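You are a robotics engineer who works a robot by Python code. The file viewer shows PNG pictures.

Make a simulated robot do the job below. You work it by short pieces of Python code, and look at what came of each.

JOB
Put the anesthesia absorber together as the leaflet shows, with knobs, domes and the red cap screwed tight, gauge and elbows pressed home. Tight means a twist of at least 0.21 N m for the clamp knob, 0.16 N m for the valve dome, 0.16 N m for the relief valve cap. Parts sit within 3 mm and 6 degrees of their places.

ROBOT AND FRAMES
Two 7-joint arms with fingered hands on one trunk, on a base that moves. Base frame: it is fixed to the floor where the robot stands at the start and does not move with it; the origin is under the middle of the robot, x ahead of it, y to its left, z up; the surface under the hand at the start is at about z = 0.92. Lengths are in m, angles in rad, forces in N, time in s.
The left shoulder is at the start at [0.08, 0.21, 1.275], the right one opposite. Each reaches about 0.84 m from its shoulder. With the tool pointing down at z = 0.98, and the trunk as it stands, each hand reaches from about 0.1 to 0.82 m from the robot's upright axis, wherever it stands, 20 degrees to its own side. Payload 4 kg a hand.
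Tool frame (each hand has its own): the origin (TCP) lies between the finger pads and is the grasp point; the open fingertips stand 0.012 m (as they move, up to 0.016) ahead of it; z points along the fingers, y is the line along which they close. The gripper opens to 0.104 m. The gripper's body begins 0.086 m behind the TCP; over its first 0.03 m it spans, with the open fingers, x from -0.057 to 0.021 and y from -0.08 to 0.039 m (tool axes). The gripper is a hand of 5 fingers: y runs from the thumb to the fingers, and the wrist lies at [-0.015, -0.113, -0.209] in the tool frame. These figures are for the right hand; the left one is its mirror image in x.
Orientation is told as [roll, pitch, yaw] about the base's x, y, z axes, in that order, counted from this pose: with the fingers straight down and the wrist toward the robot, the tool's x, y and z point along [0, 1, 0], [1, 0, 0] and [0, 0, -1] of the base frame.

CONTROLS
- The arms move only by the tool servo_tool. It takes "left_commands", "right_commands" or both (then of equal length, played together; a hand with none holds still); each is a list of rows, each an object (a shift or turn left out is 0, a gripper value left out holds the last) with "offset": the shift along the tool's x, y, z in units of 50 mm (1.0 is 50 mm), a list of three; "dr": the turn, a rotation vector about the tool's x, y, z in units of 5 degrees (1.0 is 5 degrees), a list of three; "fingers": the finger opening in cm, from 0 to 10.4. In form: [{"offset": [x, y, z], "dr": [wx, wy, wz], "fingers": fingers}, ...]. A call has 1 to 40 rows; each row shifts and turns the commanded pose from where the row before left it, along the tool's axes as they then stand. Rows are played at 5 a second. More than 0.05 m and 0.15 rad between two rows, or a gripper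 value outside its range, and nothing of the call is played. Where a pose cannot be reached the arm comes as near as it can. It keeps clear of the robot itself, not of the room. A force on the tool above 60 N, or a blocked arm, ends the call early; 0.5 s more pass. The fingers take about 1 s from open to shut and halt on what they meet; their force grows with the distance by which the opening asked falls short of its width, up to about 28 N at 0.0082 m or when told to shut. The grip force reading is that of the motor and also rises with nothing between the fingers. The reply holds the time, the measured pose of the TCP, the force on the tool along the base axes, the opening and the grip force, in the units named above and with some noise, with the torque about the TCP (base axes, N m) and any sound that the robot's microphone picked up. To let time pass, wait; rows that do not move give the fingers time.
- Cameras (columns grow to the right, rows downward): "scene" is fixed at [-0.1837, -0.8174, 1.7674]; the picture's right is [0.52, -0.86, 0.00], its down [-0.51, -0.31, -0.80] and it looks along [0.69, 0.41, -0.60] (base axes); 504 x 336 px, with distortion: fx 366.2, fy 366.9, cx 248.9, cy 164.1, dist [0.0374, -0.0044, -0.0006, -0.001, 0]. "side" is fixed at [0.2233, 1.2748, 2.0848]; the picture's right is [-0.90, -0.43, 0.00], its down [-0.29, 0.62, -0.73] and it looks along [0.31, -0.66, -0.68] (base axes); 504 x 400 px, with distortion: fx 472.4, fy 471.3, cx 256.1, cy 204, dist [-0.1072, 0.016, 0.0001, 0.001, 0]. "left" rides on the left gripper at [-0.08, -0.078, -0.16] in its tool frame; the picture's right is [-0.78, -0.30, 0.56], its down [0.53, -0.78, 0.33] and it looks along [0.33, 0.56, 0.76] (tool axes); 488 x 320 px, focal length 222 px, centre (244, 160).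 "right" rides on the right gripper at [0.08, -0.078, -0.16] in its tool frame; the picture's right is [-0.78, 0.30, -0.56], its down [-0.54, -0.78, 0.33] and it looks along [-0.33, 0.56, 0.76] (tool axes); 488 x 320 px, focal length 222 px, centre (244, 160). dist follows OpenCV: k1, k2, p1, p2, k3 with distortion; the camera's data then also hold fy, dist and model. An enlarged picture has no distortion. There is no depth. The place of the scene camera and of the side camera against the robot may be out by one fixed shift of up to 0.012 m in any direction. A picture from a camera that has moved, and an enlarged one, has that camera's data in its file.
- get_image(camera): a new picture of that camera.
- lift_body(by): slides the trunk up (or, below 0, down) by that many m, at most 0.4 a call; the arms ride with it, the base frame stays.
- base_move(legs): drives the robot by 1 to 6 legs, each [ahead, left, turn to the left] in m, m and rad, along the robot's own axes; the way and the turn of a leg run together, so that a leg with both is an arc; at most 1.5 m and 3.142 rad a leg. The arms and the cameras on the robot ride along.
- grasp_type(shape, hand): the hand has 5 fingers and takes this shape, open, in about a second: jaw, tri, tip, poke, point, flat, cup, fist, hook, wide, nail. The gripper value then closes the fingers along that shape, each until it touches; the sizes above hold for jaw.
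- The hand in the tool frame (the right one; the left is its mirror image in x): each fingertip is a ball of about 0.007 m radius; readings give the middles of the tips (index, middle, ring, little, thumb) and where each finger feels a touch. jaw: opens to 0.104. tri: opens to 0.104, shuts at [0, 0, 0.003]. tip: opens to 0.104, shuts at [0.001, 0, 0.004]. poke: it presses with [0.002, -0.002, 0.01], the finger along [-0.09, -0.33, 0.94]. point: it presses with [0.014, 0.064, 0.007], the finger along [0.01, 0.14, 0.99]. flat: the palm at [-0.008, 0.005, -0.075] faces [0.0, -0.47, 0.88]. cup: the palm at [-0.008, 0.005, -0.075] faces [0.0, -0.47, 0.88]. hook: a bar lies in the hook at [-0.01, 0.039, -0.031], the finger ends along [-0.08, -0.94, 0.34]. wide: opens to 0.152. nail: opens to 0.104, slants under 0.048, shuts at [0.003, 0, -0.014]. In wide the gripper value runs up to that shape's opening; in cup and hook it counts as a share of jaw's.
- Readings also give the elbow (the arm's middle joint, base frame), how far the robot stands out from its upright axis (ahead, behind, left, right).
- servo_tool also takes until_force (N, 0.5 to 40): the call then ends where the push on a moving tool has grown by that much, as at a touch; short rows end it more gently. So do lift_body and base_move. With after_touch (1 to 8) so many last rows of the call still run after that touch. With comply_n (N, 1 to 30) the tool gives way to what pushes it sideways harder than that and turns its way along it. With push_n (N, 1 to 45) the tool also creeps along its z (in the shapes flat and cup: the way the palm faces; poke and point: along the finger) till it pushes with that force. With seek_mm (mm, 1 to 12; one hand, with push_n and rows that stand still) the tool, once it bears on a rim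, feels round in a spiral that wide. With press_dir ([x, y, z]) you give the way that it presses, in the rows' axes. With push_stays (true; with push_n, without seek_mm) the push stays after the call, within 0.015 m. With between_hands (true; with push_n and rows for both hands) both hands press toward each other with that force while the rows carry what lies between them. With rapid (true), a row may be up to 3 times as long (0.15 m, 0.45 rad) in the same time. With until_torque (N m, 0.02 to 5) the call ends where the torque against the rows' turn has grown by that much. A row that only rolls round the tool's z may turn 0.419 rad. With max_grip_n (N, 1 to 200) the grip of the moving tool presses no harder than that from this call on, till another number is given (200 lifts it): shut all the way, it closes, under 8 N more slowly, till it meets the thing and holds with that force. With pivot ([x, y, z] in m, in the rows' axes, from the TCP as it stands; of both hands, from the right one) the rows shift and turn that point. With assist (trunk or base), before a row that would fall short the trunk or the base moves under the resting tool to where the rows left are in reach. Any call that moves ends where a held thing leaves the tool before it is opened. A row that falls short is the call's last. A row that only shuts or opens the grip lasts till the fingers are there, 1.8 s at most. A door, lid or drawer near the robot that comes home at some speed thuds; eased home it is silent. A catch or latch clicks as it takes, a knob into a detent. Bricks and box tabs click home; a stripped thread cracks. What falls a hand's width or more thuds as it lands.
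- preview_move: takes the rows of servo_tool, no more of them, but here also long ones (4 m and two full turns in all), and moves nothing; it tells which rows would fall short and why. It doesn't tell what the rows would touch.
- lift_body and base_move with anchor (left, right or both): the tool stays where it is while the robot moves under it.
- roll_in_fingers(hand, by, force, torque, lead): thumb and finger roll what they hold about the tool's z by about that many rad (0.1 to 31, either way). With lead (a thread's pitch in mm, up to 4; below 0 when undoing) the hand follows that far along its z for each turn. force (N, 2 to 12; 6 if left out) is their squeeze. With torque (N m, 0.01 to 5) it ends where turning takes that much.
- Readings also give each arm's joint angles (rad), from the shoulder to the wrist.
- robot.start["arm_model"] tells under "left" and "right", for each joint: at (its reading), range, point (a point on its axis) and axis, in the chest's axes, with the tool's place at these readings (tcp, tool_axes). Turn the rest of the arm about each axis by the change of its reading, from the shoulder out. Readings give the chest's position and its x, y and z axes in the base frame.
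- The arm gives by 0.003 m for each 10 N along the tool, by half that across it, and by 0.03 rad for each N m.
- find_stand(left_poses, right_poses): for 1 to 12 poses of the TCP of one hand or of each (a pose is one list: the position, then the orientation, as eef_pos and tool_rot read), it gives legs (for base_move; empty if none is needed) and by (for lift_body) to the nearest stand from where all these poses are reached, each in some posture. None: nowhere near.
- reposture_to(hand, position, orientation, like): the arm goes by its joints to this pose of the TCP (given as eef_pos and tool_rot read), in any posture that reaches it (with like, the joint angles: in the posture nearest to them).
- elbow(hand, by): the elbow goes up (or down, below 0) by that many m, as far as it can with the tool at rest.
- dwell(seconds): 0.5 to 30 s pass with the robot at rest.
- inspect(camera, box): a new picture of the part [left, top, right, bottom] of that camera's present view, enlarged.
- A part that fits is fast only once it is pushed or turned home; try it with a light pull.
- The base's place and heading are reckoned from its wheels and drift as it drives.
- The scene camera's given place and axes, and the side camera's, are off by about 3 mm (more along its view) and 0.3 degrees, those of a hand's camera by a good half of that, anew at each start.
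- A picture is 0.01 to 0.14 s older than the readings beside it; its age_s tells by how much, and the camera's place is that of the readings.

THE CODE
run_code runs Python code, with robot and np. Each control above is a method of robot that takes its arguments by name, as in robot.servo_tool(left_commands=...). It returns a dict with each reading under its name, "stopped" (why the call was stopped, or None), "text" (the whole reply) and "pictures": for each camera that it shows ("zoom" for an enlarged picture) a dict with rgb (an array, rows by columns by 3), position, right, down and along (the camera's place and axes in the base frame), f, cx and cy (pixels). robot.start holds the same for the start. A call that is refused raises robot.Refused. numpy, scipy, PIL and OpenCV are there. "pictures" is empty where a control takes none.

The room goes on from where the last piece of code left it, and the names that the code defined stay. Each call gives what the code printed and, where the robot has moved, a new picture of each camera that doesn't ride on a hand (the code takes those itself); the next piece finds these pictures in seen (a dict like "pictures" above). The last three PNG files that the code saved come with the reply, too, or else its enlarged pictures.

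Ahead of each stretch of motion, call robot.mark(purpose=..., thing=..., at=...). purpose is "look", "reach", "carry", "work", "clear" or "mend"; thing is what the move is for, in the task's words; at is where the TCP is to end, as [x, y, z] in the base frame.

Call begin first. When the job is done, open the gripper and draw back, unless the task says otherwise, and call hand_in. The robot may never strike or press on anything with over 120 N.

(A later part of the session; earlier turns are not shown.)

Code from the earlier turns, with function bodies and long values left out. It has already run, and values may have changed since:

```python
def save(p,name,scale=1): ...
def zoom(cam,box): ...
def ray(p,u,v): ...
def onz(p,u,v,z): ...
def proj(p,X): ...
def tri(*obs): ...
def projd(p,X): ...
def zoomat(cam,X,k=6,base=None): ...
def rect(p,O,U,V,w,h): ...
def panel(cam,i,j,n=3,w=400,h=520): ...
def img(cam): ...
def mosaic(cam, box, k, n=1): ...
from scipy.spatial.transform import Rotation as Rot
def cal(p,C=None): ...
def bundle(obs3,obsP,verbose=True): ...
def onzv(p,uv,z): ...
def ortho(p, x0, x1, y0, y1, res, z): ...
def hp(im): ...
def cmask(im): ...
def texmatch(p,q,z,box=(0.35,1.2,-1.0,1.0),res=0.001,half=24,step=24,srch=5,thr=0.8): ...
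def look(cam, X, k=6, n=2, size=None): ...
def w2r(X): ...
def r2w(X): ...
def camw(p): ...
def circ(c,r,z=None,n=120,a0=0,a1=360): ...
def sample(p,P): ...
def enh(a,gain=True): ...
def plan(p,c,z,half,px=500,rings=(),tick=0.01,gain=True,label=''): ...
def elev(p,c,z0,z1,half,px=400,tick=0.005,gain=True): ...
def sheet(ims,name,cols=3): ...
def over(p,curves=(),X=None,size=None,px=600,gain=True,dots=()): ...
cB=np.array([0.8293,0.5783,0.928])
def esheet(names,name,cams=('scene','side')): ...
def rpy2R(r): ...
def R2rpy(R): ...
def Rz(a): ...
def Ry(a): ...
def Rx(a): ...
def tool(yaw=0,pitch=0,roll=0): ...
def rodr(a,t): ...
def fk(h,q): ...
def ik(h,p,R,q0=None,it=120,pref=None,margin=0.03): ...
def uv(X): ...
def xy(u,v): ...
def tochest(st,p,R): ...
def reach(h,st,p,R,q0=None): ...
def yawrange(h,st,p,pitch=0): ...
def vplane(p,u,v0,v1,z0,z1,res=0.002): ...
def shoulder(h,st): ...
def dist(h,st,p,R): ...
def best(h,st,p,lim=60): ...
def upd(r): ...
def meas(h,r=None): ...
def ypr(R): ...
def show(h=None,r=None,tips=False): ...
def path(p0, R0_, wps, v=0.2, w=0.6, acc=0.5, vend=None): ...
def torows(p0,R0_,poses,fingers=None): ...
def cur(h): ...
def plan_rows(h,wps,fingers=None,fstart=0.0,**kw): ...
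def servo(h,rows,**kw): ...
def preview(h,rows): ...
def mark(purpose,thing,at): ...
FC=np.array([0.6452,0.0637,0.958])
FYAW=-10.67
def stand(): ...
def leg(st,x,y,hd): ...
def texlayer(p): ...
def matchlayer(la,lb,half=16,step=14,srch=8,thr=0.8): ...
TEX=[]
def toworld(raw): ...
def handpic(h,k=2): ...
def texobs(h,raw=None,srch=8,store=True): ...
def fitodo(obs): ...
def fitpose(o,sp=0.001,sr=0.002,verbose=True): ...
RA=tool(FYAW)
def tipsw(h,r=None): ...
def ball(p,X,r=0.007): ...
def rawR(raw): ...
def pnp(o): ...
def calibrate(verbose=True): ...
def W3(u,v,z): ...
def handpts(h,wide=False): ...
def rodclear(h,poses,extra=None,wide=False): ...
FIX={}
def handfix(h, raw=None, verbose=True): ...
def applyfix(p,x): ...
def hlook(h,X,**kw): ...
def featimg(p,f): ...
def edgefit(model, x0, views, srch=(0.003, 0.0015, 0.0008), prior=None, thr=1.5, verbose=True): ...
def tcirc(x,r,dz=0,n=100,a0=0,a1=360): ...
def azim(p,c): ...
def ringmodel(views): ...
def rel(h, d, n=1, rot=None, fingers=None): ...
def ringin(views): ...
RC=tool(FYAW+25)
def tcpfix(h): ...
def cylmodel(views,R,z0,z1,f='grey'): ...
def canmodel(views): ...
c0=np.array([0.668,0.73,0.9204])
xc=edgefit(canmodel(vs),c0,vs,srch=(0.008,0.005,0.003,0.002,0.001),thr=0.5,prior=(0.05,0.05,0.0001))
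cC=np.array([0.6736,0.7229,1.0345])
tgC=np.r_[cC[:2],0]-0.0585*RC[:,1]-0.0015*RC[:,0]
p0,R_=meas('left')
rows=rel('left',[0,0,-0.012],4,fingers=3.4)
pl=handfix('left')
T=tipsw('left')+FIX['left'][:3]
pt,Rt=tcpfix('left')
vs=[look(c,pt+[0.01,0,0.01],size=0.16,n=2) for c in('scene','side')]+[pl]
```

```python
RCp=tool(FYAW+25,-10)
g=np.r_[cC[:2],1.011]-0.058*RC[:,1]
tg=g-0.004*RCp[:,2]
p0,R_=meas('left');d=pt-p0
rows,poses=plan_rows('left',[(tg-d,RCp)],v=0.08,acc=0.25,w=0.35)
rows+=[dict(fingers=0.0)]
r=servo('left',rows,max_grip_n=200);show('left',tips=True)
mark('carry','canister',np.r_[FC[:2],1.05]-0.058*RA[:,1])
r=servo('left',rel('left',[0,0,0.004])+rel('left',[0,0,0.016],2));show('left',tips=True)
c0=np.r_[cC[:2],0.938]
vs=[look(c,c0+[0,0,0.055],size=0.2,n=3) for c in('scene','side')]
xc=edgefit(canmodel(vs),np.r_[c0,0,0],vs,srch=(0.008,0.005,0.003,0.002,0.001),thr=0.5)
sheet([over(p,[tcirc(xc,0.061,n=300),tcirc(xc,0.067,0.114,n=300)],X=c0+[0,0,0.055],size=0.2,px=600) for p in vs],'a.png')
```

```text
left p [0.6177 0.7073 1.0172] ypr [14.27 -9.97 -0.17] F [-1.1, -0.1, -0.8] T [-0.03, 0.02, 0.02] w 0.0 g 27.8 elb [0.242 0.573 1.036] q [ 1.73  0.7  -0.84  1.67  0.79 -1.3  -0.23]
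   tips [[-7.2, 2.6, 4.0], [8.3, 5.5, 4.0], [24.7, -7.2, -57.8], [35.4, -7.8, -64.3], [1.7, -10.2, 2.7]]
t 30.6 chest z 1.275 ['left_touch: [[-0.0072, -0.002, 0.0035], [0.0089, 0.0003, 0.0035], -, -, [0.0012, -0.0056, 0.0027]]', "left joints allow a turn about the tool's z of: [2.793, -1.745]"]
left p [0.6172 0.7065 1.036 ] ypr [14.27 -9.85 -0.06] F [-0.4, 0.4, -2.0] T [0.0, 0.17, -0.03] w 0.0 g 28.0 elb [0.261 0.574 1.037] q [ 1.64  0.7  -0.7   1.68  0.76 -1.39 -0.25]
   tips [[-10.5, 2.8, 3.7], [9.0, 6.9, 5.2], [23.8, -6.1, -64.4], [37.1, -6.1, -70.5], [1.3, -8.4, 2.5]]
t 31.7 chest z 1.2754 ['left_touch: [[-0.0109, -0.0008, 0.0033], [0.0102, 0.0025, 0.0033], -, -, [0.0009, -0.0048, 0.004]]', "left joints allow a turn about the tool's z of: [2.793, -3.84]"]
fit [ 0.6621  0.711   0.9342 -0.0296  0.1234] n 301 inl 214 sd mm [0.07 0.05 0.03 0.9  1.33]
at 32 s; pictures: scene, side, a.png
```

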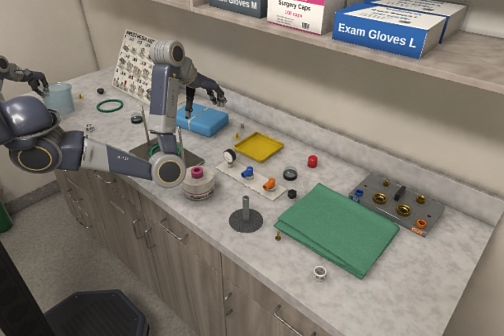

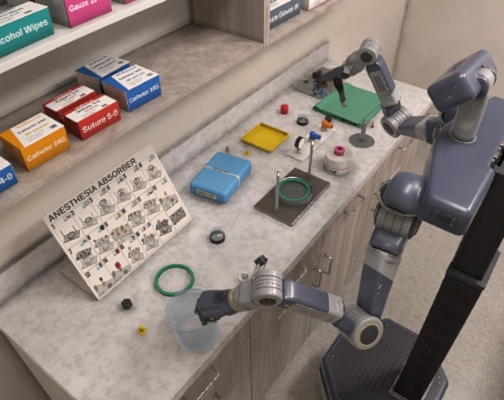

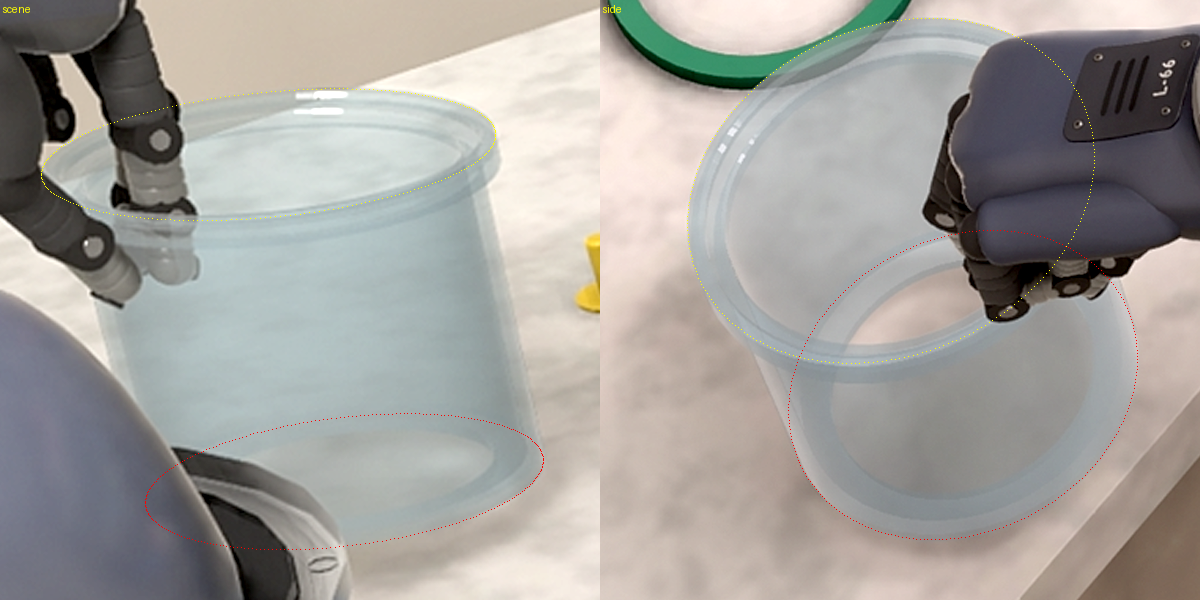

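```python
def objpose(x): return np.array(x[:3]),(Rot.from_rotvec([x[3],x[4],0]).as_matrix() if len(x)>3 else np.eye(3))
class Held:
    def __init__(s,h,x,R=None):
        s.h=h;p,Rt=meas(h);o,Ro=objpose(x)
        if R is not None: Ro=R
        s.o=Rt.T@(o-p);s.R=Rt.T@Ro;s.Ro=Ro
    def tcp(s,o,dyaw=0,Ro=None):
        Rt=(Rz(dyaw) if Ro is None else Ro)@s.R.T
        return np.asarray(o)-Rt@s.o,Rt
    def pts(s,P): return np.asarray(P)@s.R.T+s.o
H=Held('left',xc);print(H.o)
u0,v0=uv(xc)
wp=[H.tcp(W3(u0+0.005,v0-0.02,0.972),-2),H.tcp(W3(0.515,0.55,0.985),-14),H.tcp(W3(0.515,0.275,0.985),-25),H.tcp(W3(0.56,0.196,0.98),-25),H.tcp(np.r_[FC[:2],0.967],-25)]
rows,poses=plan_rows('left',wp,v=0.17,acc=0.25)
cp=H.pts(np.vstack([circ([0,0,z],0.067,n=36) for z in(0,0.06,0.114)]))
c=rodclear('left',poses,cp);print(len(rows),c,ypr(wp[-1][1]),preview('left',rows))
assert c>0.015
r=servo('left',rows);show('left',tips=True)
c0=np.r_[FC[:2],0.967]
pl=handfix('left')
vs=[look(c,c0+[0,0,0.045],size=0.2,n=3) for c in('scene','side')]+[pl]
xc=edgefit(canmodel(vs),np.r_[c0,0,0],vs,srch=(0.006,0.004,0.003,0.002,0.001),thr=0.5)
sheet([over(p,[tcirc(xc,0.061,n=300),tcirc(xc,0.067,0.114,n=300),circ(FC,0.068,n=300)],X=c0+[0,0,0.045],size=0.22,px=600) for p in vs],'a.png')
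```

```text
[-0.0067  0.0265  0.108 ]
26 0.0338 [-10.7019 -17.1239  -0.1625] left hand would fall short: row 11, 12, 13, 14, 15, 16, 17, 18, 19, 20 (row 11: the arm would meet the robot's body; short by 0.008 m and 0.0 rad; another posture of the arm reaches the last pose; with assist the robot looks for a place from which the rows are in reach)
left fingertips at the last pose, as now bent (base frame): [[0.595, 0.075, 1.058], [0.603, 0.093, 1.058], [0.572, 0.114, 1.121], [0.573, 0.127, 1.126], [0.586, 0.088, 1.056]]
left p [0.5533 0.4367 1.0799] ypr [ -0.11 -17.3   -0.29] F [-0.3, 0.6, -2.4] T [0.03, 0.14, -0.02] w 0.0 g 28.6 elb [0.254 0.42  0.976] q [ 1.33  0.14 -0.71  2.52  0.42 -1.68 -0.14]
   tips [[-8.1, 3.9, 4.8], [8.9, 5.4, 3.6], [25.3, -3.6, -66.4], [36.9, -4.9, -69.6], [1.4, -8.0, 3.3]]
t 34.6 chest z 1.2759 ['left_touch: [[-0.0072, 0.0008, 0.0023], [0.0099, 0.0029, 0.0029], -, -, [0.0014, -0.0037, 0.0042]]', "left hand out of reach, approached as far as the arm can: row 11 (row 11: the arm would meet the robot's body; short by 0.01 m and 0.0 rad)", "left joints allow a turn about the tool's z of: [4.189, 0.0]"]
left n 324 map-minus-seen mm [-0.27  2.43] mad [0.27 0.21] at [0.82 0.33]
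left cam shift mm [-0.12  0.76 -0.07] rot mrad [ 3.13 -0.02  1.51] res 0.18
fit [ 0.6453  0.0589  0.9665 -0.1696 -0.0191] n 98 inl 56 sd mm [0.16 0.2  0.1  4.43 3.38]
at 35 s; pictures: scene, side, a.png
```

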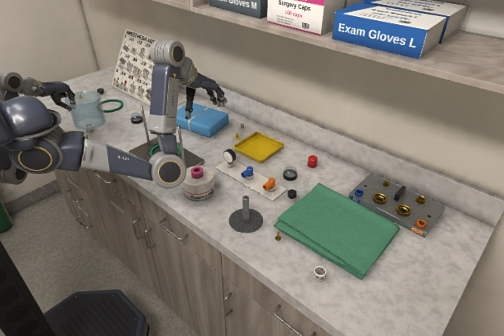

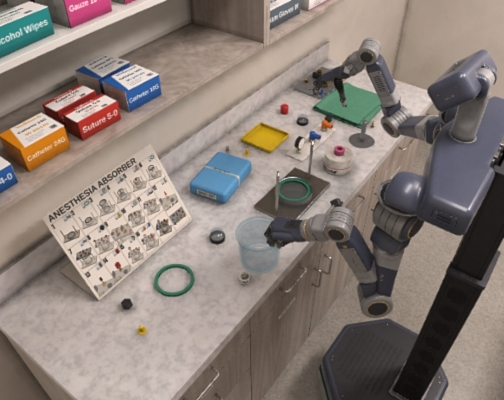

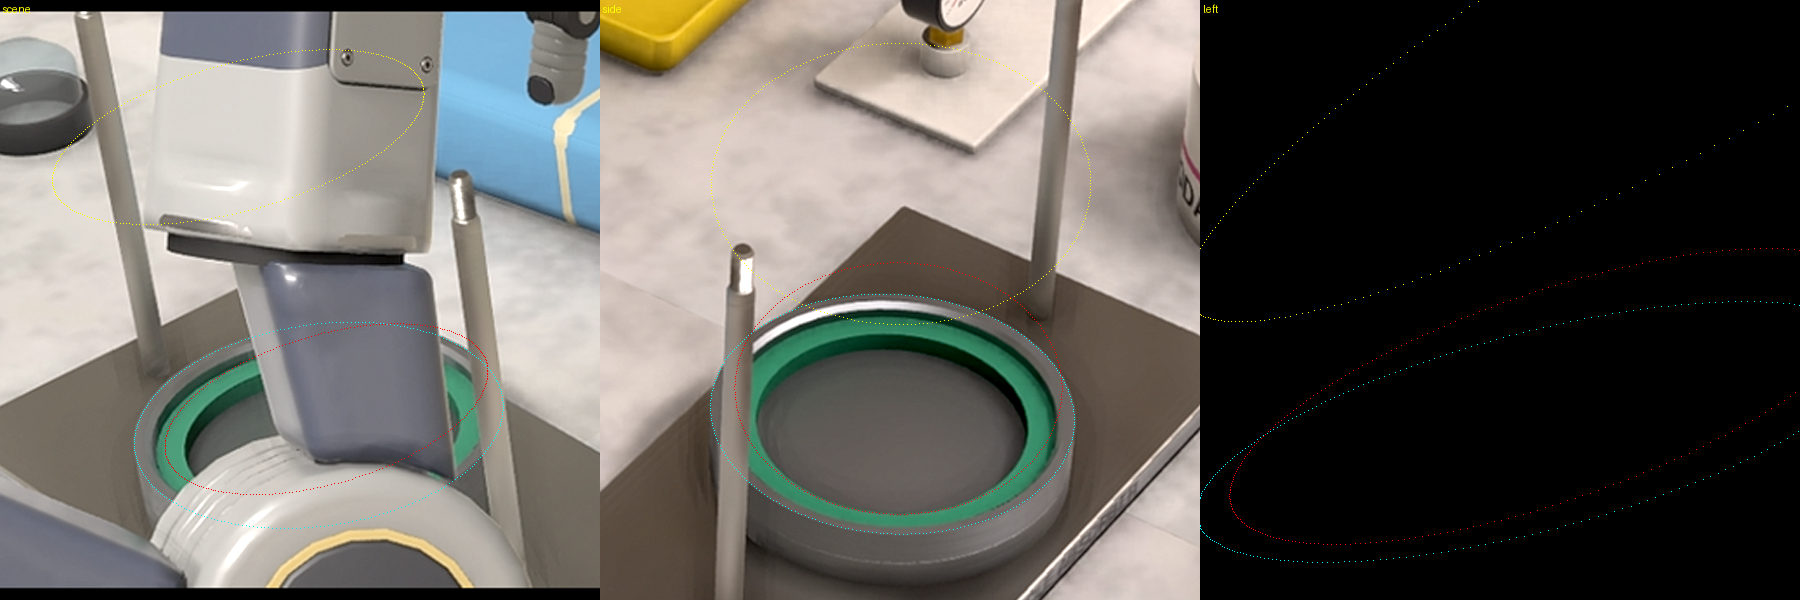

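```python
def finalyaw(H,o,yaw):
    p,R=H.tcp(o,0);y0=ypr(R)[0];return H.tcp(o,yaw-y0)
c0=meas('left')[0]+meas('left')[1]@H.o
vs=[look(c,c0+[0,0,0.055],size=0.2,n=3) for c in('scene','side')]
xc=edgefit(canmodel(vs),np.r_[c0,0,0],vs,srch=(0.006,0.004,0.003,0.002,0.001),thr=0.5)
H=Held('left',xc);print(H.o,uv(xc))
cp=H.pts(np.vstack([circ([0,0,z],0.067,n=36) for z in(0,0.06,0.114)]))
C={}
for name,ys in(('a',(-20,-35,-30,-20)),('b',(-30,-45,-35,-25))):
    wp=[finalyaw(H,W3(0.535,0.43,0.985),FYAW+ys[0]),finalyaw(H,W3(0.522,0.28,0.985),FYAW+ys[1]),finalyaw(H,W3(0.56,0.196,0.98),FYAW+ys[2]),finalyaw(H,np.r_[FC[:2],0.967],FYAW+ys[3])]
    rows,poses=plan_rows('left',wp,v=0.15,acc=0.25);C[name]=(rows,poses)
    print(name,len(rows),rodclear('left',poses,cp),[round(dist('left',stand(),p,R),2) for p,R in poses],preview('left',rows))
```

```text
fit [0.6087 0.4317 0.9831 0.0023 0.0223] n 331 inl 222 sd mm [0.07 0.08 0.04 1.48 1.25]
[-0.0044  0.0241  0.1089] [0.5123 0.5426]
a 19 0.0258 [np.float64(0.15), np.float64(0.15), np.float64(0.16), np.float64(0.17), np.float64(0.18), np.float64(0.18), np.float64(0.18), np.float64(0.18), np.float64(0.17), np.float64(0.17), np.float64(0.18), np.float64(0.18), np.float64(0.2), np.float64(0.22), np.float64(0.24), np.float64(0.26), np.float64(0.27), np.float64(0.28), np.float64(0.29)] every row is in reach
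b 20 0.0259 [np.float64(0.15), np.float64(0.16), np.float64(0.17), np.float64(0.18), np.float64(0.19), np.float64(0.21), np.float64(0.21), np.float64(0.22), np.float64(0.22), np.float64(0.21), np.float64(0.21), np.float64(0.2), np.float64(0.21), np.float64(0.21), np.float64(0.22), np.float64(0.24), np.float64(0.26), np.float64(0.27), np.float64(0.28), np.float64(0.28)] every row is in reach
at 35 s; pictures: scene, side, 654_zoom.png, 655_zoom.png, 656_zoom.png
```

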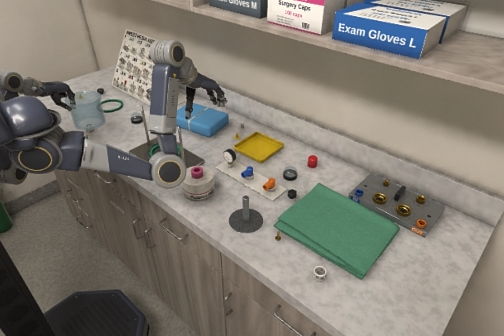

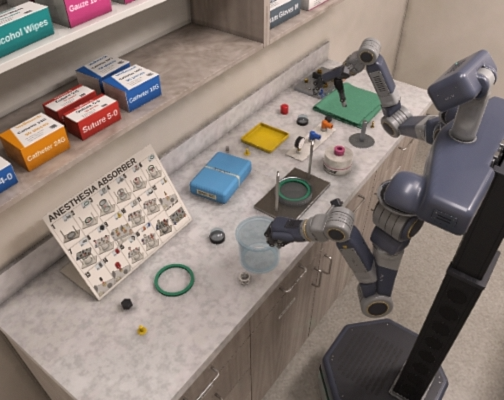

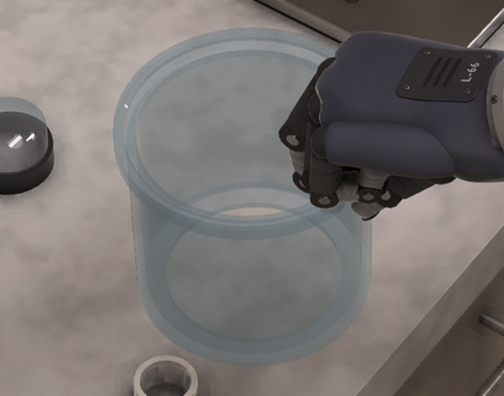

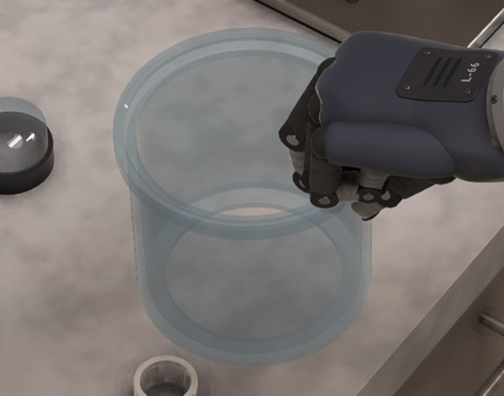

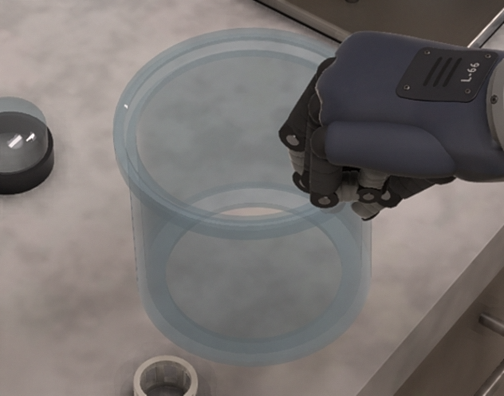

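```python
r=servo('left',C['b'][0]);show('left',tips=True)
c0=np.r_[FC[:2],0.967]
pl=handfix('left')
vs=[look(c,c0+[0,0,0.045],size=0.2,n=3) for c in('scene','side')]+[pl]
xc=edgefit(canmodel(vs),np.r_[c0,0,0],vs,srch=(0.006,0.004,0.003,0.002,0.001),thr=0.5)
sheet([over(p,[tcirc(xc,0.061,n=300),tcirc(xc,0.067,0.114,n=300),circ(FC,0.068,n=300)],X=c0+[0,0,0.045],size=0.22,px=600) for p in vs],'a.png')
```

```text
left p [0.6027 0.1014 1.061 ] ypr [-35.86 -18.22  -0.34] F [0.1, -0.8, -2.1] T [0.08, 0.12, 0.0] w 0.0 g 28.2 elb [0.405 0.429 1.021] q [ 0.34  0.59 -1.    2.04  0.17 -1.41  0.46]
   tips [[-9.3, 4.2, 4.7], [9.8, 4.2, 3.1], [25.3, -3.6, -66.4], [36.9, -4.9, -69.6], [-0.5, -8.6, 2.3]]
t 39.8 chest z 1.2758 ['left_touch: [[-0.0093, 0.0002, 0.0007], [0.0095, 0.0004, 0.0037], -, -, [0.0003, -0.0045, 0.0039]]', "left joints allow a turn about the tool's z of: [3.84, -1.047]"]
left n 142 map-minus-seen mm [ 1.12 -0.09] mad [0.54 0.15] at [ 0.84 -0.01]
left cam shift mm [ 1.25 -0.08  0.04] rot mrad [-0.87  0.74  1.  ] res 0.15
fit [ 0.6516  0.0648  0.9684 -0.0443 -0.0391] n 339 inl 207 sd mm [0.07 0.08 0.06 1.86 1.35]
at 40 s; pictures: scene, side, a.png
```

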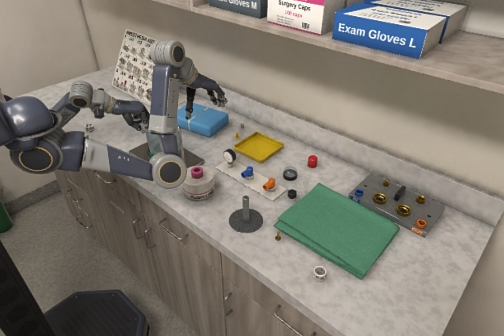

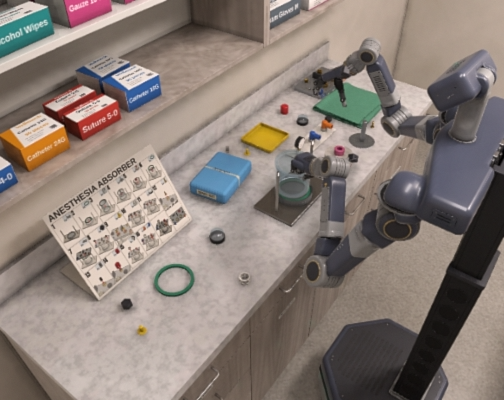

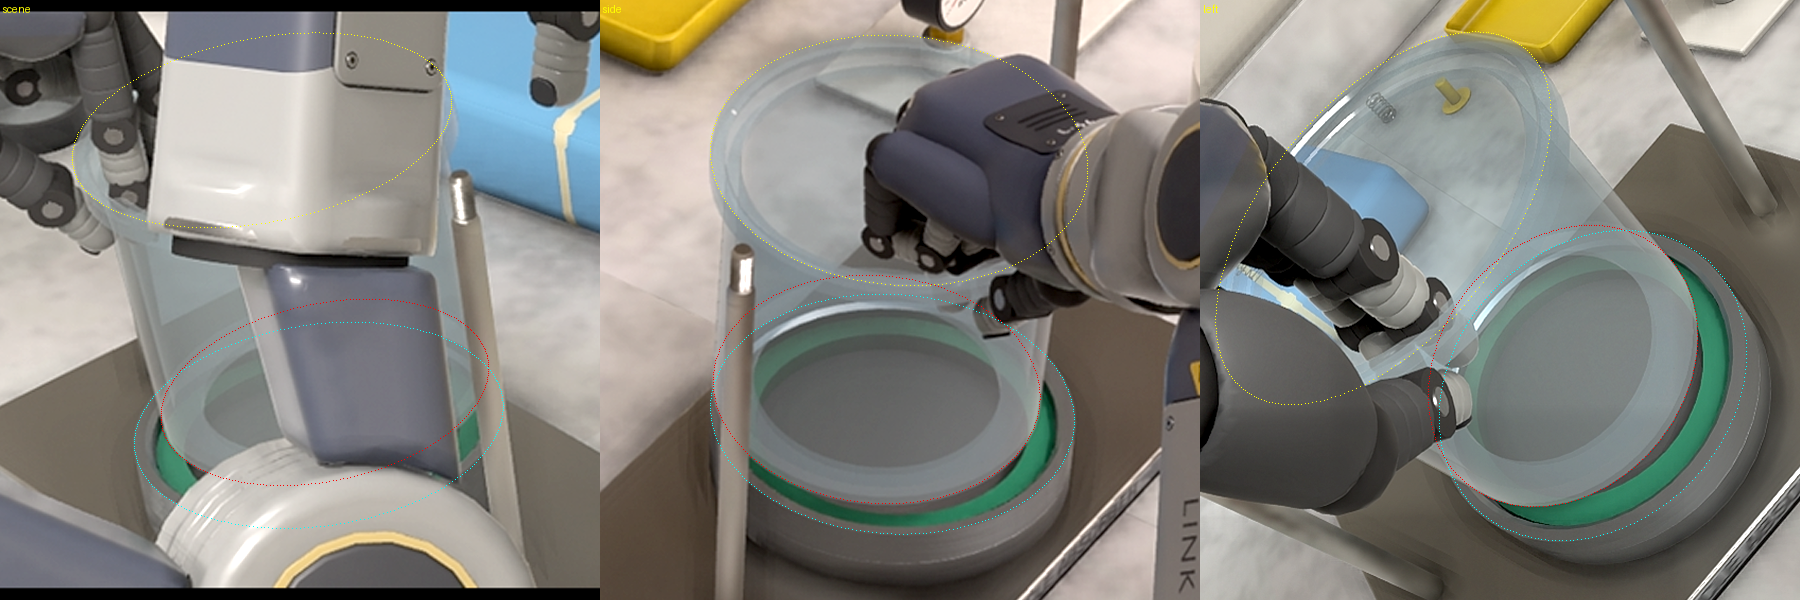

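```python
def canmodel(views):
    cm=cylmodel(views,0.061,0.005,0.085,'blue')
    def m(x,vi):
        a=azim(views[vi],x)
        return cm(x,vi)+[(tcirc(x,0.061,0.0003,60,a-70,a+70),'blue',0),(tcirc(x,0.067,0.114,70,a+100,a+260),'blue',0),(tcirc(x,0.046,0.003,50,a-70,a+70),'blue',0)]
    return m
xc=edgefit(canmodel(vs),xc,vs,srch=(0.002,0.001,0.0007),thr=0.4)
H=Held('left',xc)
def levelto(H,o):
    # smallest turn that levels the held part
    p,Rt=meas(H.h);z=(Rt@H.R)[:,2];a=np.cross(z,[0,0,1.]);Rn=Rot.from_rotvec(a/max(1e-9,np.linalg.norm(a))*np.arcsin(np.linalg.norm(a))).as_matrix()@Rt
    return np.asarray(o)-Rn@H.o,Rn
rows,poses=plan_rows('left',[levelto(H,np.r_[FC[:2],0.9625])],v=0.04,acc=0.1,w=0.15)
r=servo('left',rows);show('left',tips=True)
c0=np.r_[FC[:2],0.9625]
pl=handfix('left')
vs=[look(c,c0+[0,0,0.045],size=0.2,n=3) for c in('scene','side')]+[pl]
xc=edgefit(canmodel(vs),np.r_[c0,0,0],vs,srch=(0.003,0.002,0.001,0.0007),thr=0.4)
sheet([over(p,[tcirc(xc,0.061,n=300),tcirc(xc,0.067,0.114,n=300),circ(FC,0.068,n=300),tcirc(xc,0.046,0.003,n=300)],X=c0+[0,0,0.045],size=0.21,px=700) for p in vs[1:]],'a.png')
```

```text
fit [ 0.6517  0.065   0.9686 -0.0321 -0.0391] n 414 inl 259 sd mm [0.06 0.07 0.04 1.5  1.07]
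left p [0.6004 0.0968 1.0574] ypr [-35.52 -15.76  -0.  ] F [-0.5, -0.3, -2.5] T [0.08, 0.13, -0.01] w 0.0 g 28.2 elb [0.418 0.423 1.025] q [ 0.29  0.63 -0.99  2.01  0.18 -1.46  0.49]
   tips [[-9.3, 4.2, 4.7], [8.4, 5.4, 4.0], [25.3, -3.6, -66.4], [36.9, -4.9, -69.6], [-0.5, -8.6, 2.3]]
t 41.1 chest z 1.2758 ['left_touch: [[-0.0084, 0.001, 0.0013], [0.0088, 0.0005, 0.0039], -, -, [0.0001, -0.0049, 0.0045]]', "left joints allow a turn about the tool's z of: [3.84, -3.491]"]
left n 153 map-minus-seen mm [ 2.1 -1. ] mad [0.2  0.44] at [ 0.84 -0.07]
left cam shift mm [ 0.39 -0.92 -0.05] rot mrad [ 0.73 -2.29  0.54] res 0.12
fit [ 0.6467  0.0618  0.9627 -0.0172 -0.0056] n 407 inl 274 sd mm [0.06 0.06 0.04 1.49 1.33]
at 41 s; pictures: scene, side, a.png
```

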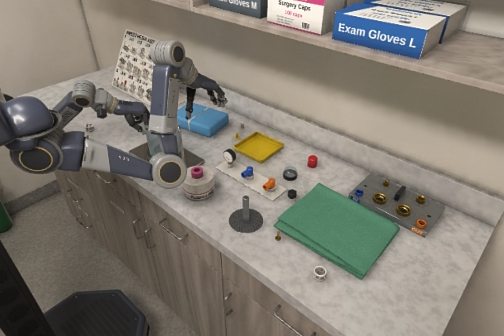

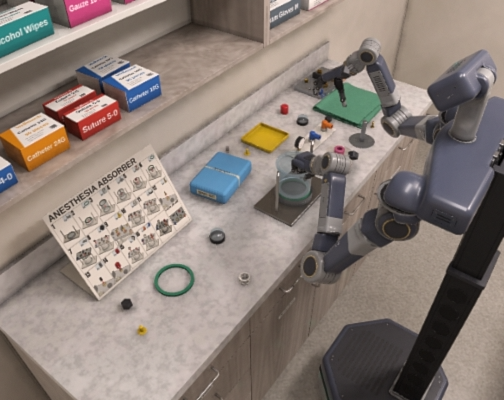

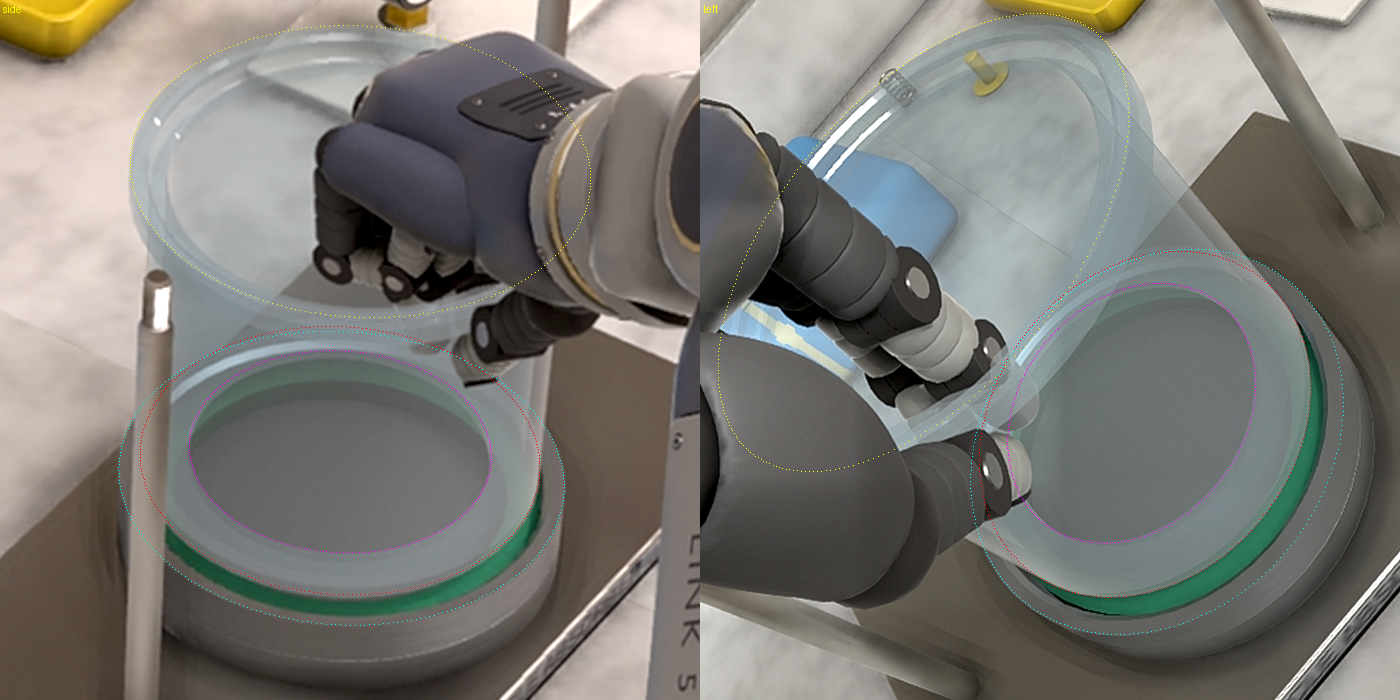

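```python
FC=np.array([0.6451,0.0639,0.958])
d=FC-xc[:3]
rows=rel('left',[d[0],d[1],-0.001])+rel('left',[0,0,-0.0105],6)
r=servo('left',rows,until_force=5);show('left',tips=True)
c0=np.r_[FC[:2],0.9532]
pl=handfix('left')
vs=[look(c,c0+[0,0,0.045],size=0.2,n=3) for c in('scene','side')]+[pl]
def canmodel2(views):
    cm=cylmodel(views,0.061,0.02,0.085,'blue')
    def m(x,vi):
        a=azim(views[vi],x)
        return cm(x,vi)+[(tcirc(x,0.067,0.114,70,a+100,a+260),'blue',0),(tcirc(x,0.046,0.003,50,a-70,a+70),'blue',0)]
    return m
xc=edgefit(canmodel2(vs),np.r_[c0,0,0],vs,srch=(0.002,0.001,0.0007),thr=0.4)
sheet([over(p,[tcirc(xc,0.061,n=300),tcirc(xc,0.067,0.114,n=300),circ(FC,0.068,n=300),tcirc(xc,0.046,0.003,n=300)],X=c0+[0,0,0.045],size=0.21,px=600) for p in vs[1:]],'a.png')
```

```text
STOPPED: stopped in row 7 (left hand): the force on the tool changed by as much as was asked; the commanded pose now lies on the row's line, as far along as the tool got
left p [0.5981 0.0995 1.0485] ypr [-35.4 -15.7  -0. ] F [1.2, -0.4, -0.9] T [0.09, 0.11, 0.0] w 0.0 g 27.9 elb [0.409 0.429 1.024] q [ 0.33  0.6  -1.03  2.02  0.17 -1.44  0.49]
   tips [[-9.0, 4.2, 3.8], [8.4, 5.4, 4.0], [25.3, -3.6, -66.4], [36.9, -4.9, -69.6], [-0.5, -8.6, 2.3]]
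t 43.3 chest z 1.2756 ['left_touch: [[-0.01, 0.0013, 0.0029], [0.009, 0.0013, 0.0034], -, -, [-0.0003, -0.0038, 0.0039]]', "left joints allow a turn about the tool's z of: [3.84, -1.047]", "stopped in row 7 (left hand): the force on the tool changed by as much as was asked; the commanded pose now lies on the row's line, as far along as the tool got"]
left n 146 map-minus-seen mm [-0.61  0.28] mad [0.41 0.33] at [ 0.84 -0.06]
left cam shift mm [ 0.07 -0.47 -0.29] rot mrad [1.38 0.04 0.32] res 0.13
fit [ 0.6449  0.0648  0.9535 -0.0016 -0.0056] n 319 inl 202 sd mm [0.09 0.09 0.05 1.92 1.73]
at 43 s; pictures: scene, side, a.png
```

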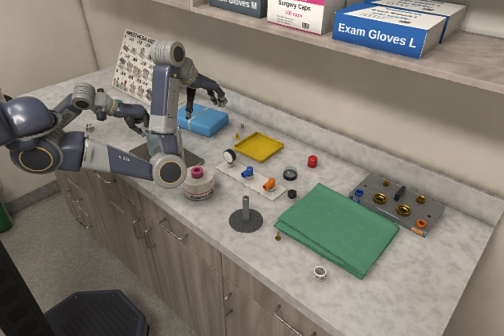

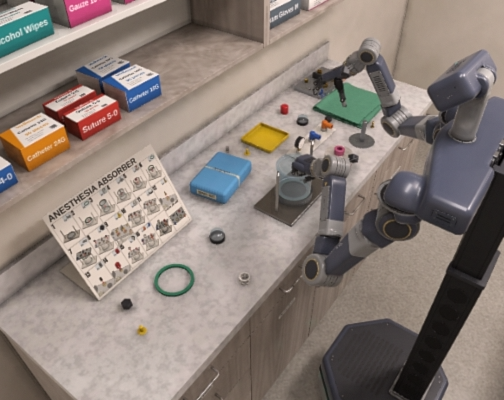

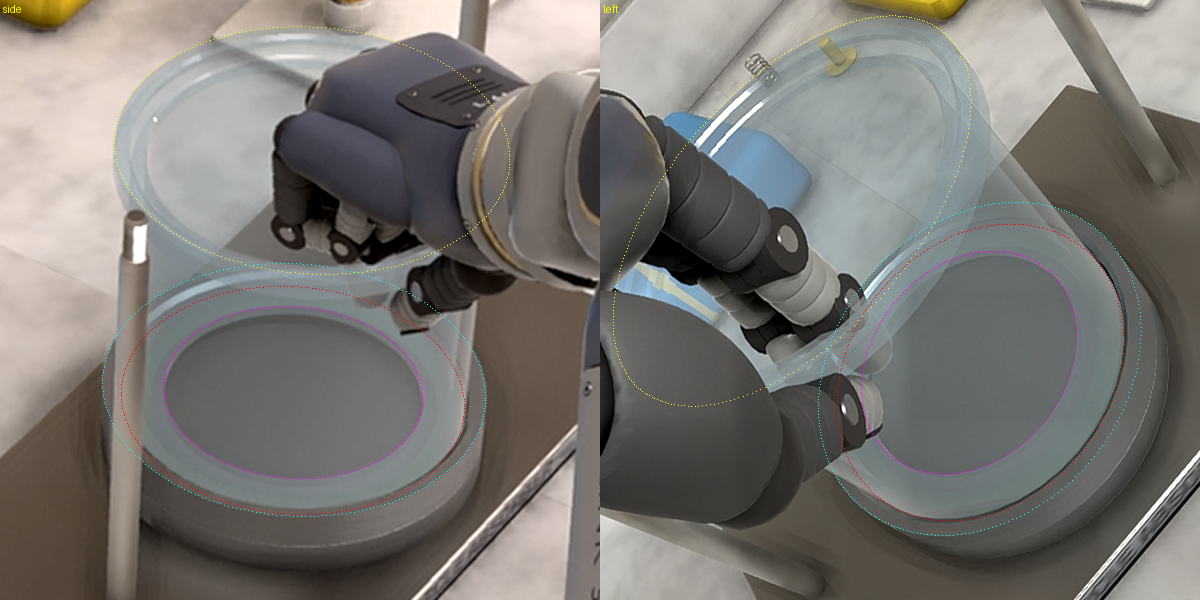

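```python
calibrate()
pr=handfix('right');TEX.pop()
cS=np.array([0.5152,-0.3819,0.9234]);cK=np.array([0.556,-0.165,0.99])
vs=[look('scene',cS+[0,0,0.04],size=0.16,n=3),look('side',cS+[0,0,0.04],size=0.16,n=3)]
def scrmodel(views):
    cm=cylmodel(views,0.010,0.055,0.092,'log')
    def m(x,vi):
        a=azim(views[vi],x)
        return cm(x,vi)+[(tcirc(x,0.055,0.003,70,a+95,a+160),'log',0),(tcirc(x,0.055,0.003,70,a+200,a+265),'log',0),(tcirc(x,0.055,0.0,70,a-80,a+80),'log',0)]
    return m
xs=edgefit(scrmodel(vs),np.r_[cS[:2],0.9204],vs,srch=(0.002,0.001,0.0007),thr=0.7)
vk=[look('scene',cK-[0,0,0.02],size=0.17,n=3),look('side',cK-[0,0,0.02],size=0.17,n=3),hlook('right',cK,size=0.16)]
sheet([elev(vk[0],cK,0.87,1.05,0.065,px=500),elev(vk[1],cK,0.87,1.05,0.065,px=500),plan(vk[2],cK,1.012,0.04,px=690,rings=(0.011,0.02))],'a.png',3)
```

```text
left [ 0.3 -0.4  3.2  0.3 -0.3  0.8] right [ 1.  -1.1 -1.3 -0.5  1.5  2.8] odo [-2.9 -1.7 -3.4]
right n 165 map-minus-seen mm [ 0.41 -1.29] mad [0.2  0.24] at [ 0.8  -0.06]
right cam shift mm [ 0.07 -0.38  0.43] rot mrad [-2.64 -0.27  1.27] res 0.16
fit [ 0.5145 -0.3817  0.9202] n 506 inl 400 sd mm [0.02 0.02 0.03]
at 43 s; pictures: a.png
```

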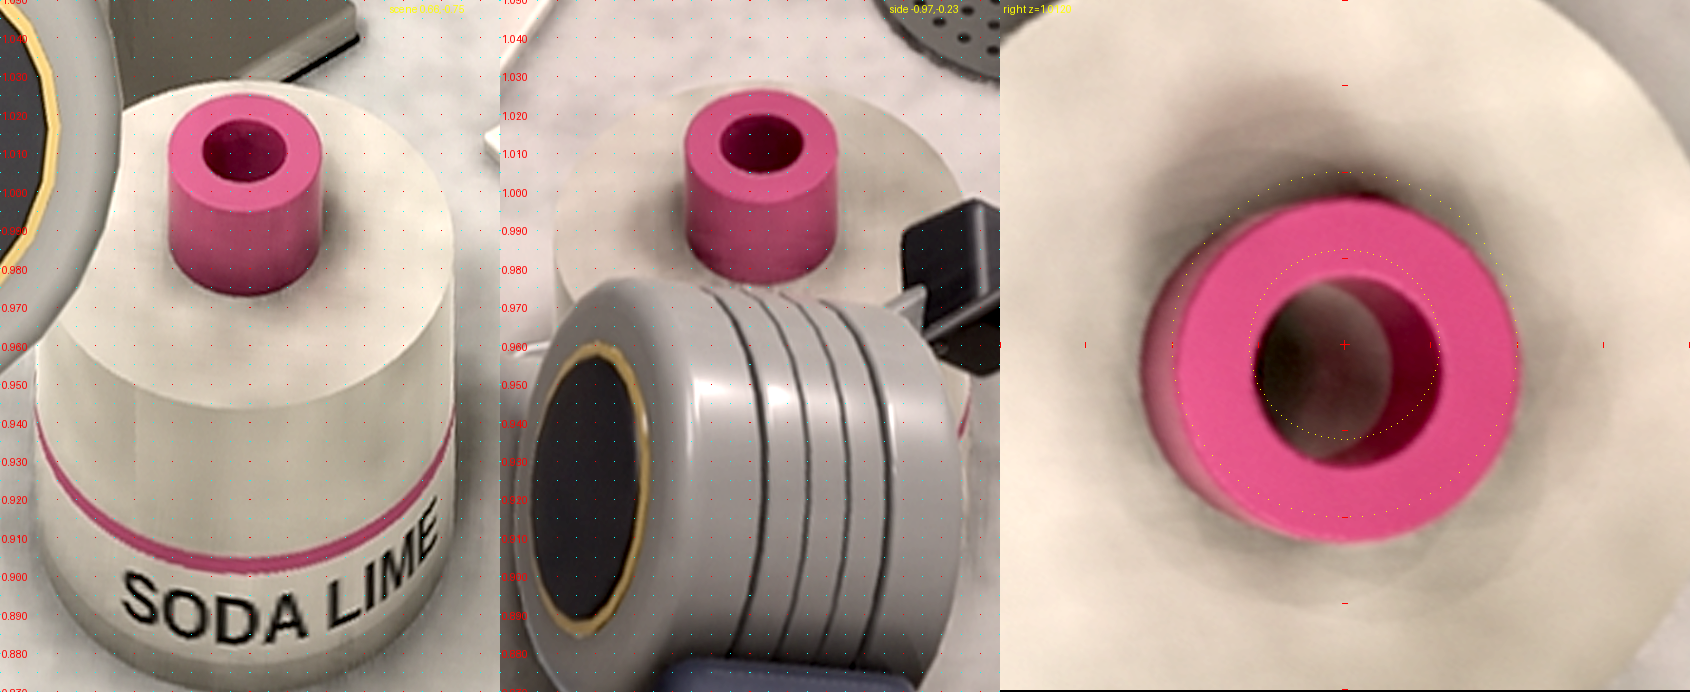

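```python
cS=np.array([0.5145,-0.3817,0.9204]);cK=np.array([0.553,-0.1655,0.9204])
def both(lrows,rrows,**kw):
    n=max(len(lrows),len(rrows));z=dict(offset=[0,0,0])
    a=dict(left_commands=lrows+[z]*(n-len(lrows)),right_commands=rrows+[z]*(n-len(rrows)))
    t=robot.preview_move(**a)['text']
    assert t.startswith('every'),t
    return upd(robot.servo_tool(**a,**kw))
def go(h,rows,**kw):
    t=preview(h,rows);assert t.startswith('every'),t
    return servo(h,rows,**kw)
mark('reach','perforated screen',np.r_[cS[:2],1.013])
r=upd(robot.grasp_type(shape='tri',hand='right'))
p0,R_=meas('left');RB=tool(FYAW+20)
tgB=np.r_[cB[:2],0.985]-0.004*RB[:,0]
lrows,lposes=plan_rows('left',[(p0+[-0.002,0.001,0.045],R_),(p0+[-0.01,0.03,0.085],tool(FYAW-20,-10)),(W3(0.62,0.42,1.135),tool(FYAW)),(tgB+[-0.01,-0.03,0.05],RB),(tgB,RB)],v=0.2,acc=0.35)
lrows=[dict(fingers=3.6)]+lrows
for row in lrows[-8:]: row['fingers']=10.4
print(rodclear('left',lposes))
RS=tool(FYAW-15)
rrows,rposes=plan_rows('right',[(np.r_[cS[:2],1.10]+[0.005,0.03,0],RS),(np.r_[cS[:2],1.045],RS)],v=0.15,acc=0.3,fingers=4.2,fstart=0.3)
rrows=[dict(offset=[0,0,0])]*max(0,len(lrows)-len(rrows))+rrows
r=both(lrows,rrows);show(tips=True)
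pr=handfix('right');pt,Rt=tcpfix('right');print(pt)
T=np.array(r['right_fingertips'])@Rt.T+pt
vs=[look(c,np.r_[cS[:2],1.03],size=0.12,n=2) for c in('scene','side')]+[pr]
sheet([over(p,[circ(cS,0.01,1.0204,n=100),circ(cS,0.055,0.9234,n=300)]+[ball(p,t) for t in T[[0,1,4]]],X=np.r_[cS[:2],1.03],size=0.12,px=500) for p in vs],'a.png')
```

```text
0.0247
left p [0.8332 0.5741 0.984 ] ypr [9.2  0.23 0.29] F [0.0, -0.4, -0.3] T [0.02, -0.02, -0.02] w 0.103 g 0.1 elb [0.438 0.535 1.091] q [ 0.81  0.96 -0.53  1.01  0.44 -1.23  0.  ]
   tips [[-9.0, 57.9, 2.6], [8.3, 59.3, 4.1], [24.8, -7.3, -55.3], [35.5, -8.2, -62.0], [0.0, -58.2, 2.1]]
right p [ 0.5135 -0.382   1.0469] ypr [-25.58   0.11  -0.06] F [-0.1, -1.1, -0.6] T [-0.01, -0.06, 0.01] w 0.0433 g 0.1 elb [ 0.179 -0.255  1.082] q [ 1.29  0.91 -0.8   1.56  0.75 -1.5  -0.  ]
   tips [[9.2, 28.3, 4.2], [-8.9, 27.7, 4.1], [-24.8, -7.5, -55.1], [-37.8, -7.8, -61.2], [-0.2, -28.9, 3.3]]
t 50.9 chest z 1.2763 ["left joints allow a turn about the tool's z of: [1.047, -1.571]", "right joints allow a turn about the tool's z of: [2.793, -1.92]"]
right n 334 map-minus-seen mm [ 1.25 -1.28] mad [0.41 0.37] at [ 0.77 -0.56]
right cam shift mm [ 0.89 -1.56  0.44] rot mrad [-2.75  2.53  3.58] res 0.1
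[ 0.5143 -0.3839  1.0475]
at 51 s; pictures: scene, side, a.png
```

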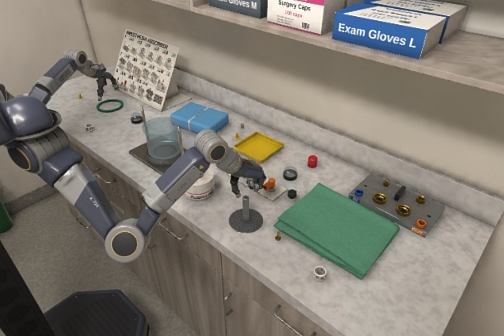

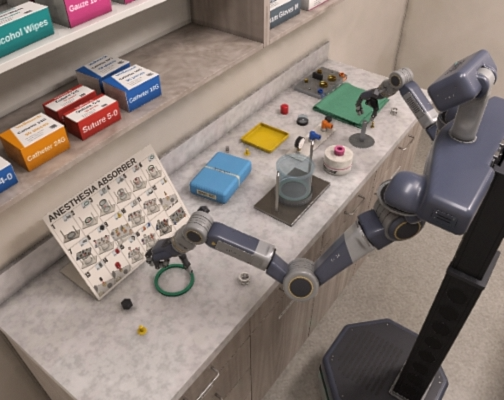

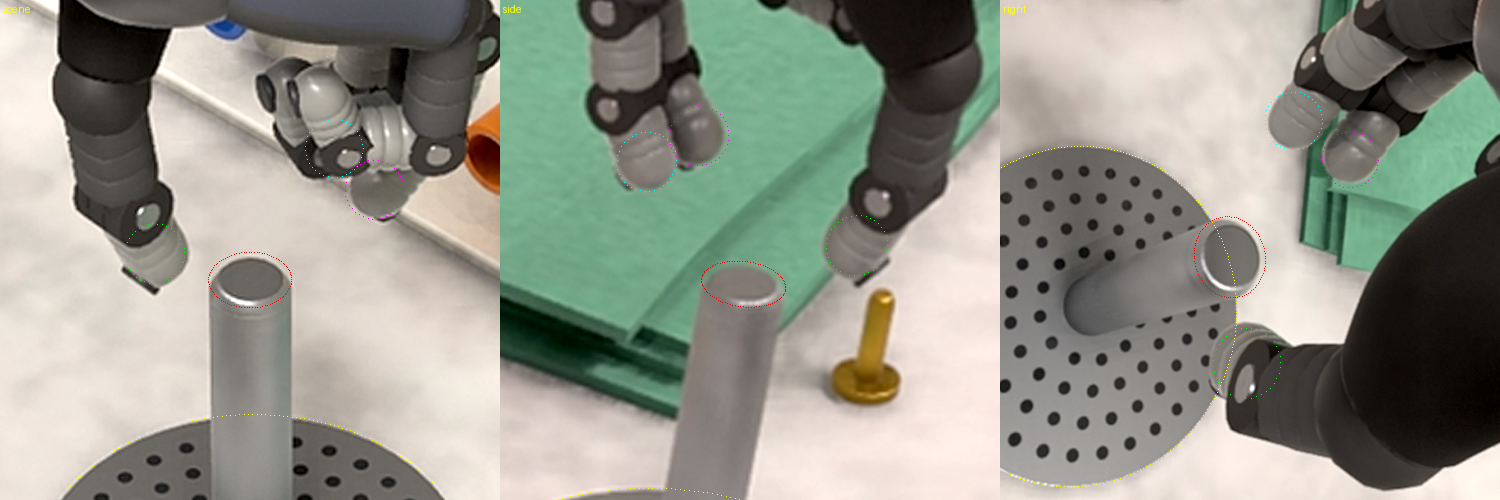

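```python
def goto(h,tg,R=None,**kw):
    # rows to a world target, using the camera-corrected present pose
    p0,R_=meas(h);pt,Rt=tcpfix(h)
    return plan_rows(h,[(p0+np.asarray(tg)-pt,R_ if R is None else R@Rt.T@R_)],**kw)[0]
tg=np.r_[cS[:2],1.011]-0.0009*RS[:,1]
rows=goto('right',tg,RS,v=0.08,acc=0.25)+[dict(fingers=0.5)]
r=servo('right',rows,max_grip_n=18);show('right',tips=True)
vs=[look('scene',cS+[0,0,0.04],size=0.16,n=2),look('side',cS+[0,0,0.04],size=0.16,n=2)]
def scrmodel(views):
    cm=cylmodel(views,0.010,0.04,0.075,'log')
    def m(x,vi):
        a=azim(views[vi],x)
        return cm(x,vi)+[(tcirc(x,0.055,0.003,70,a+95,a+160),'log',0),(tcirc(x,0.055,0.003,70,a+200,a+265),'log',0),(tcirc(x,0.055,0.0,70,a-80,a+80),'log',0)]
    return m
xs=edgefit(scrmodel(vs),np.r_[cS,0,0],vs,srch=(0.002,0.001,0.0007),thr=0.7)
H=Held('right',xs);print(H.o)
vs=[look(c,np.r_[FC[:2],1.02],size=0.19,n=3) for c in('scene','side')]
xcan=edgefit(canmodel2(vs),np.r_[FC[:2],0.9535,0,0],vs,srch=(0.002,0.001,0.0007),thr=0.4)
u0,v0=uv(cS)
wp=[finalyaw(H,W3(u0,v0+0.01,0.97),FYAW-15),finalyaw(H,W3(0.585,-0.16,1.075),FYAW-5),finalyaw(H,W3(0.60,0.0,1.128),FYAW+5),finalyaw(H,W3(0.617,0.165,1.128),FYAW+15),finalyaw(H,np.r_[FC[:2],1.078],FYAW+15)]
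rows,poses=plan_rows('right',wp,v=0.2,acc=0.35)
sp=H.pts(np.vstack([circ([0,0,0],rr,n=36) for rr in(0.055,0.045,0.035,0.025,0.015,0.005)]))
print(len(rows),rodclear('right',poses,sp),preview('right',rows))
print([np.round(np.r_[uv(p+R@H.o),(p+R@H.o)[2]],3).tolist() for p,R in poses])
sheet([over(p,[tcirc(xcan,0.067,0.114,n=300),tcirc(xcan,0.056,0.108,n=300)],X=np.r_[FC[:2],1.03],size=0.18,px=500) for p in vs],'a.png')
```

```text
right p [ 0.5123 -0.381   1.0102] ypr [-26.04  -0.4    0.17] F [0.3, 0.3, 1.7] T [-0.05, -0.04, 0.0] w 0.0121 g 14.8 elb [ 0.171 -0.236  1.06 ] q [ 1.33  0.82 -0.85  1.57  0.7  -1.42 -0.03]
   tips [[8.8, 12.1, 4.1], [-9.4, 11.5, 5.0], [-23.4, -6.3, -61.8], [-36.2, -6.9, -67.0], [-0.1, -14.6, 3.0]]
t 53.8 chest z 1.2758 ['right_touch: [[0.0052, 0.0083, 0.004], [-0.0059, 0.0075, 0.0034], -, -, [0.0002, -0.0104, 0.0031]]', "right joints allow a turn about the tool's z of: [1.571, -2.094]"]
fit [ 0.5139 -0.3814  0.9201 -0.0016  0.0018] n 512 inl 397 sd mm [0.02 0.03 0.03 0.59 0.49]
[0.0002 0.001  0.0901]
fit [ 0.6441  0.0644  0.9531 -0.0006  0.0056] n 299 inl 224 sd mm [0.09 0.08 0.04 1.78 1.74]
19 0.0145 every row is in reach
[[0.579, -0.272, 0.928], [0.579, -0.269, 0.949], [0.58, -0.259, 0.982], [0.581, -0.237, 1.014], [0.582, -0.209, 1.041], [0.584, -0.178, 1.064], [0.586, -0.144, 1.083], [0.589, -0.11, 1.1], [0.593, -0.074, 1.114], [0.596, -0.036, 1.124], [0.6, 0.002, 1.128], [0.604, 0.041, 1.128], [0.608, 0.079, 1.128], [0.612, 0.118, 1.128], [0.616, 0.154, 1.128], [0.618, 0.177, 1.115], [0.619, 0.184, 1.096], [0.62, 0.188, 1.083], [0.62, 0.189, 1.078]]
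at 54 s; pictures: scene, side, a.png
```

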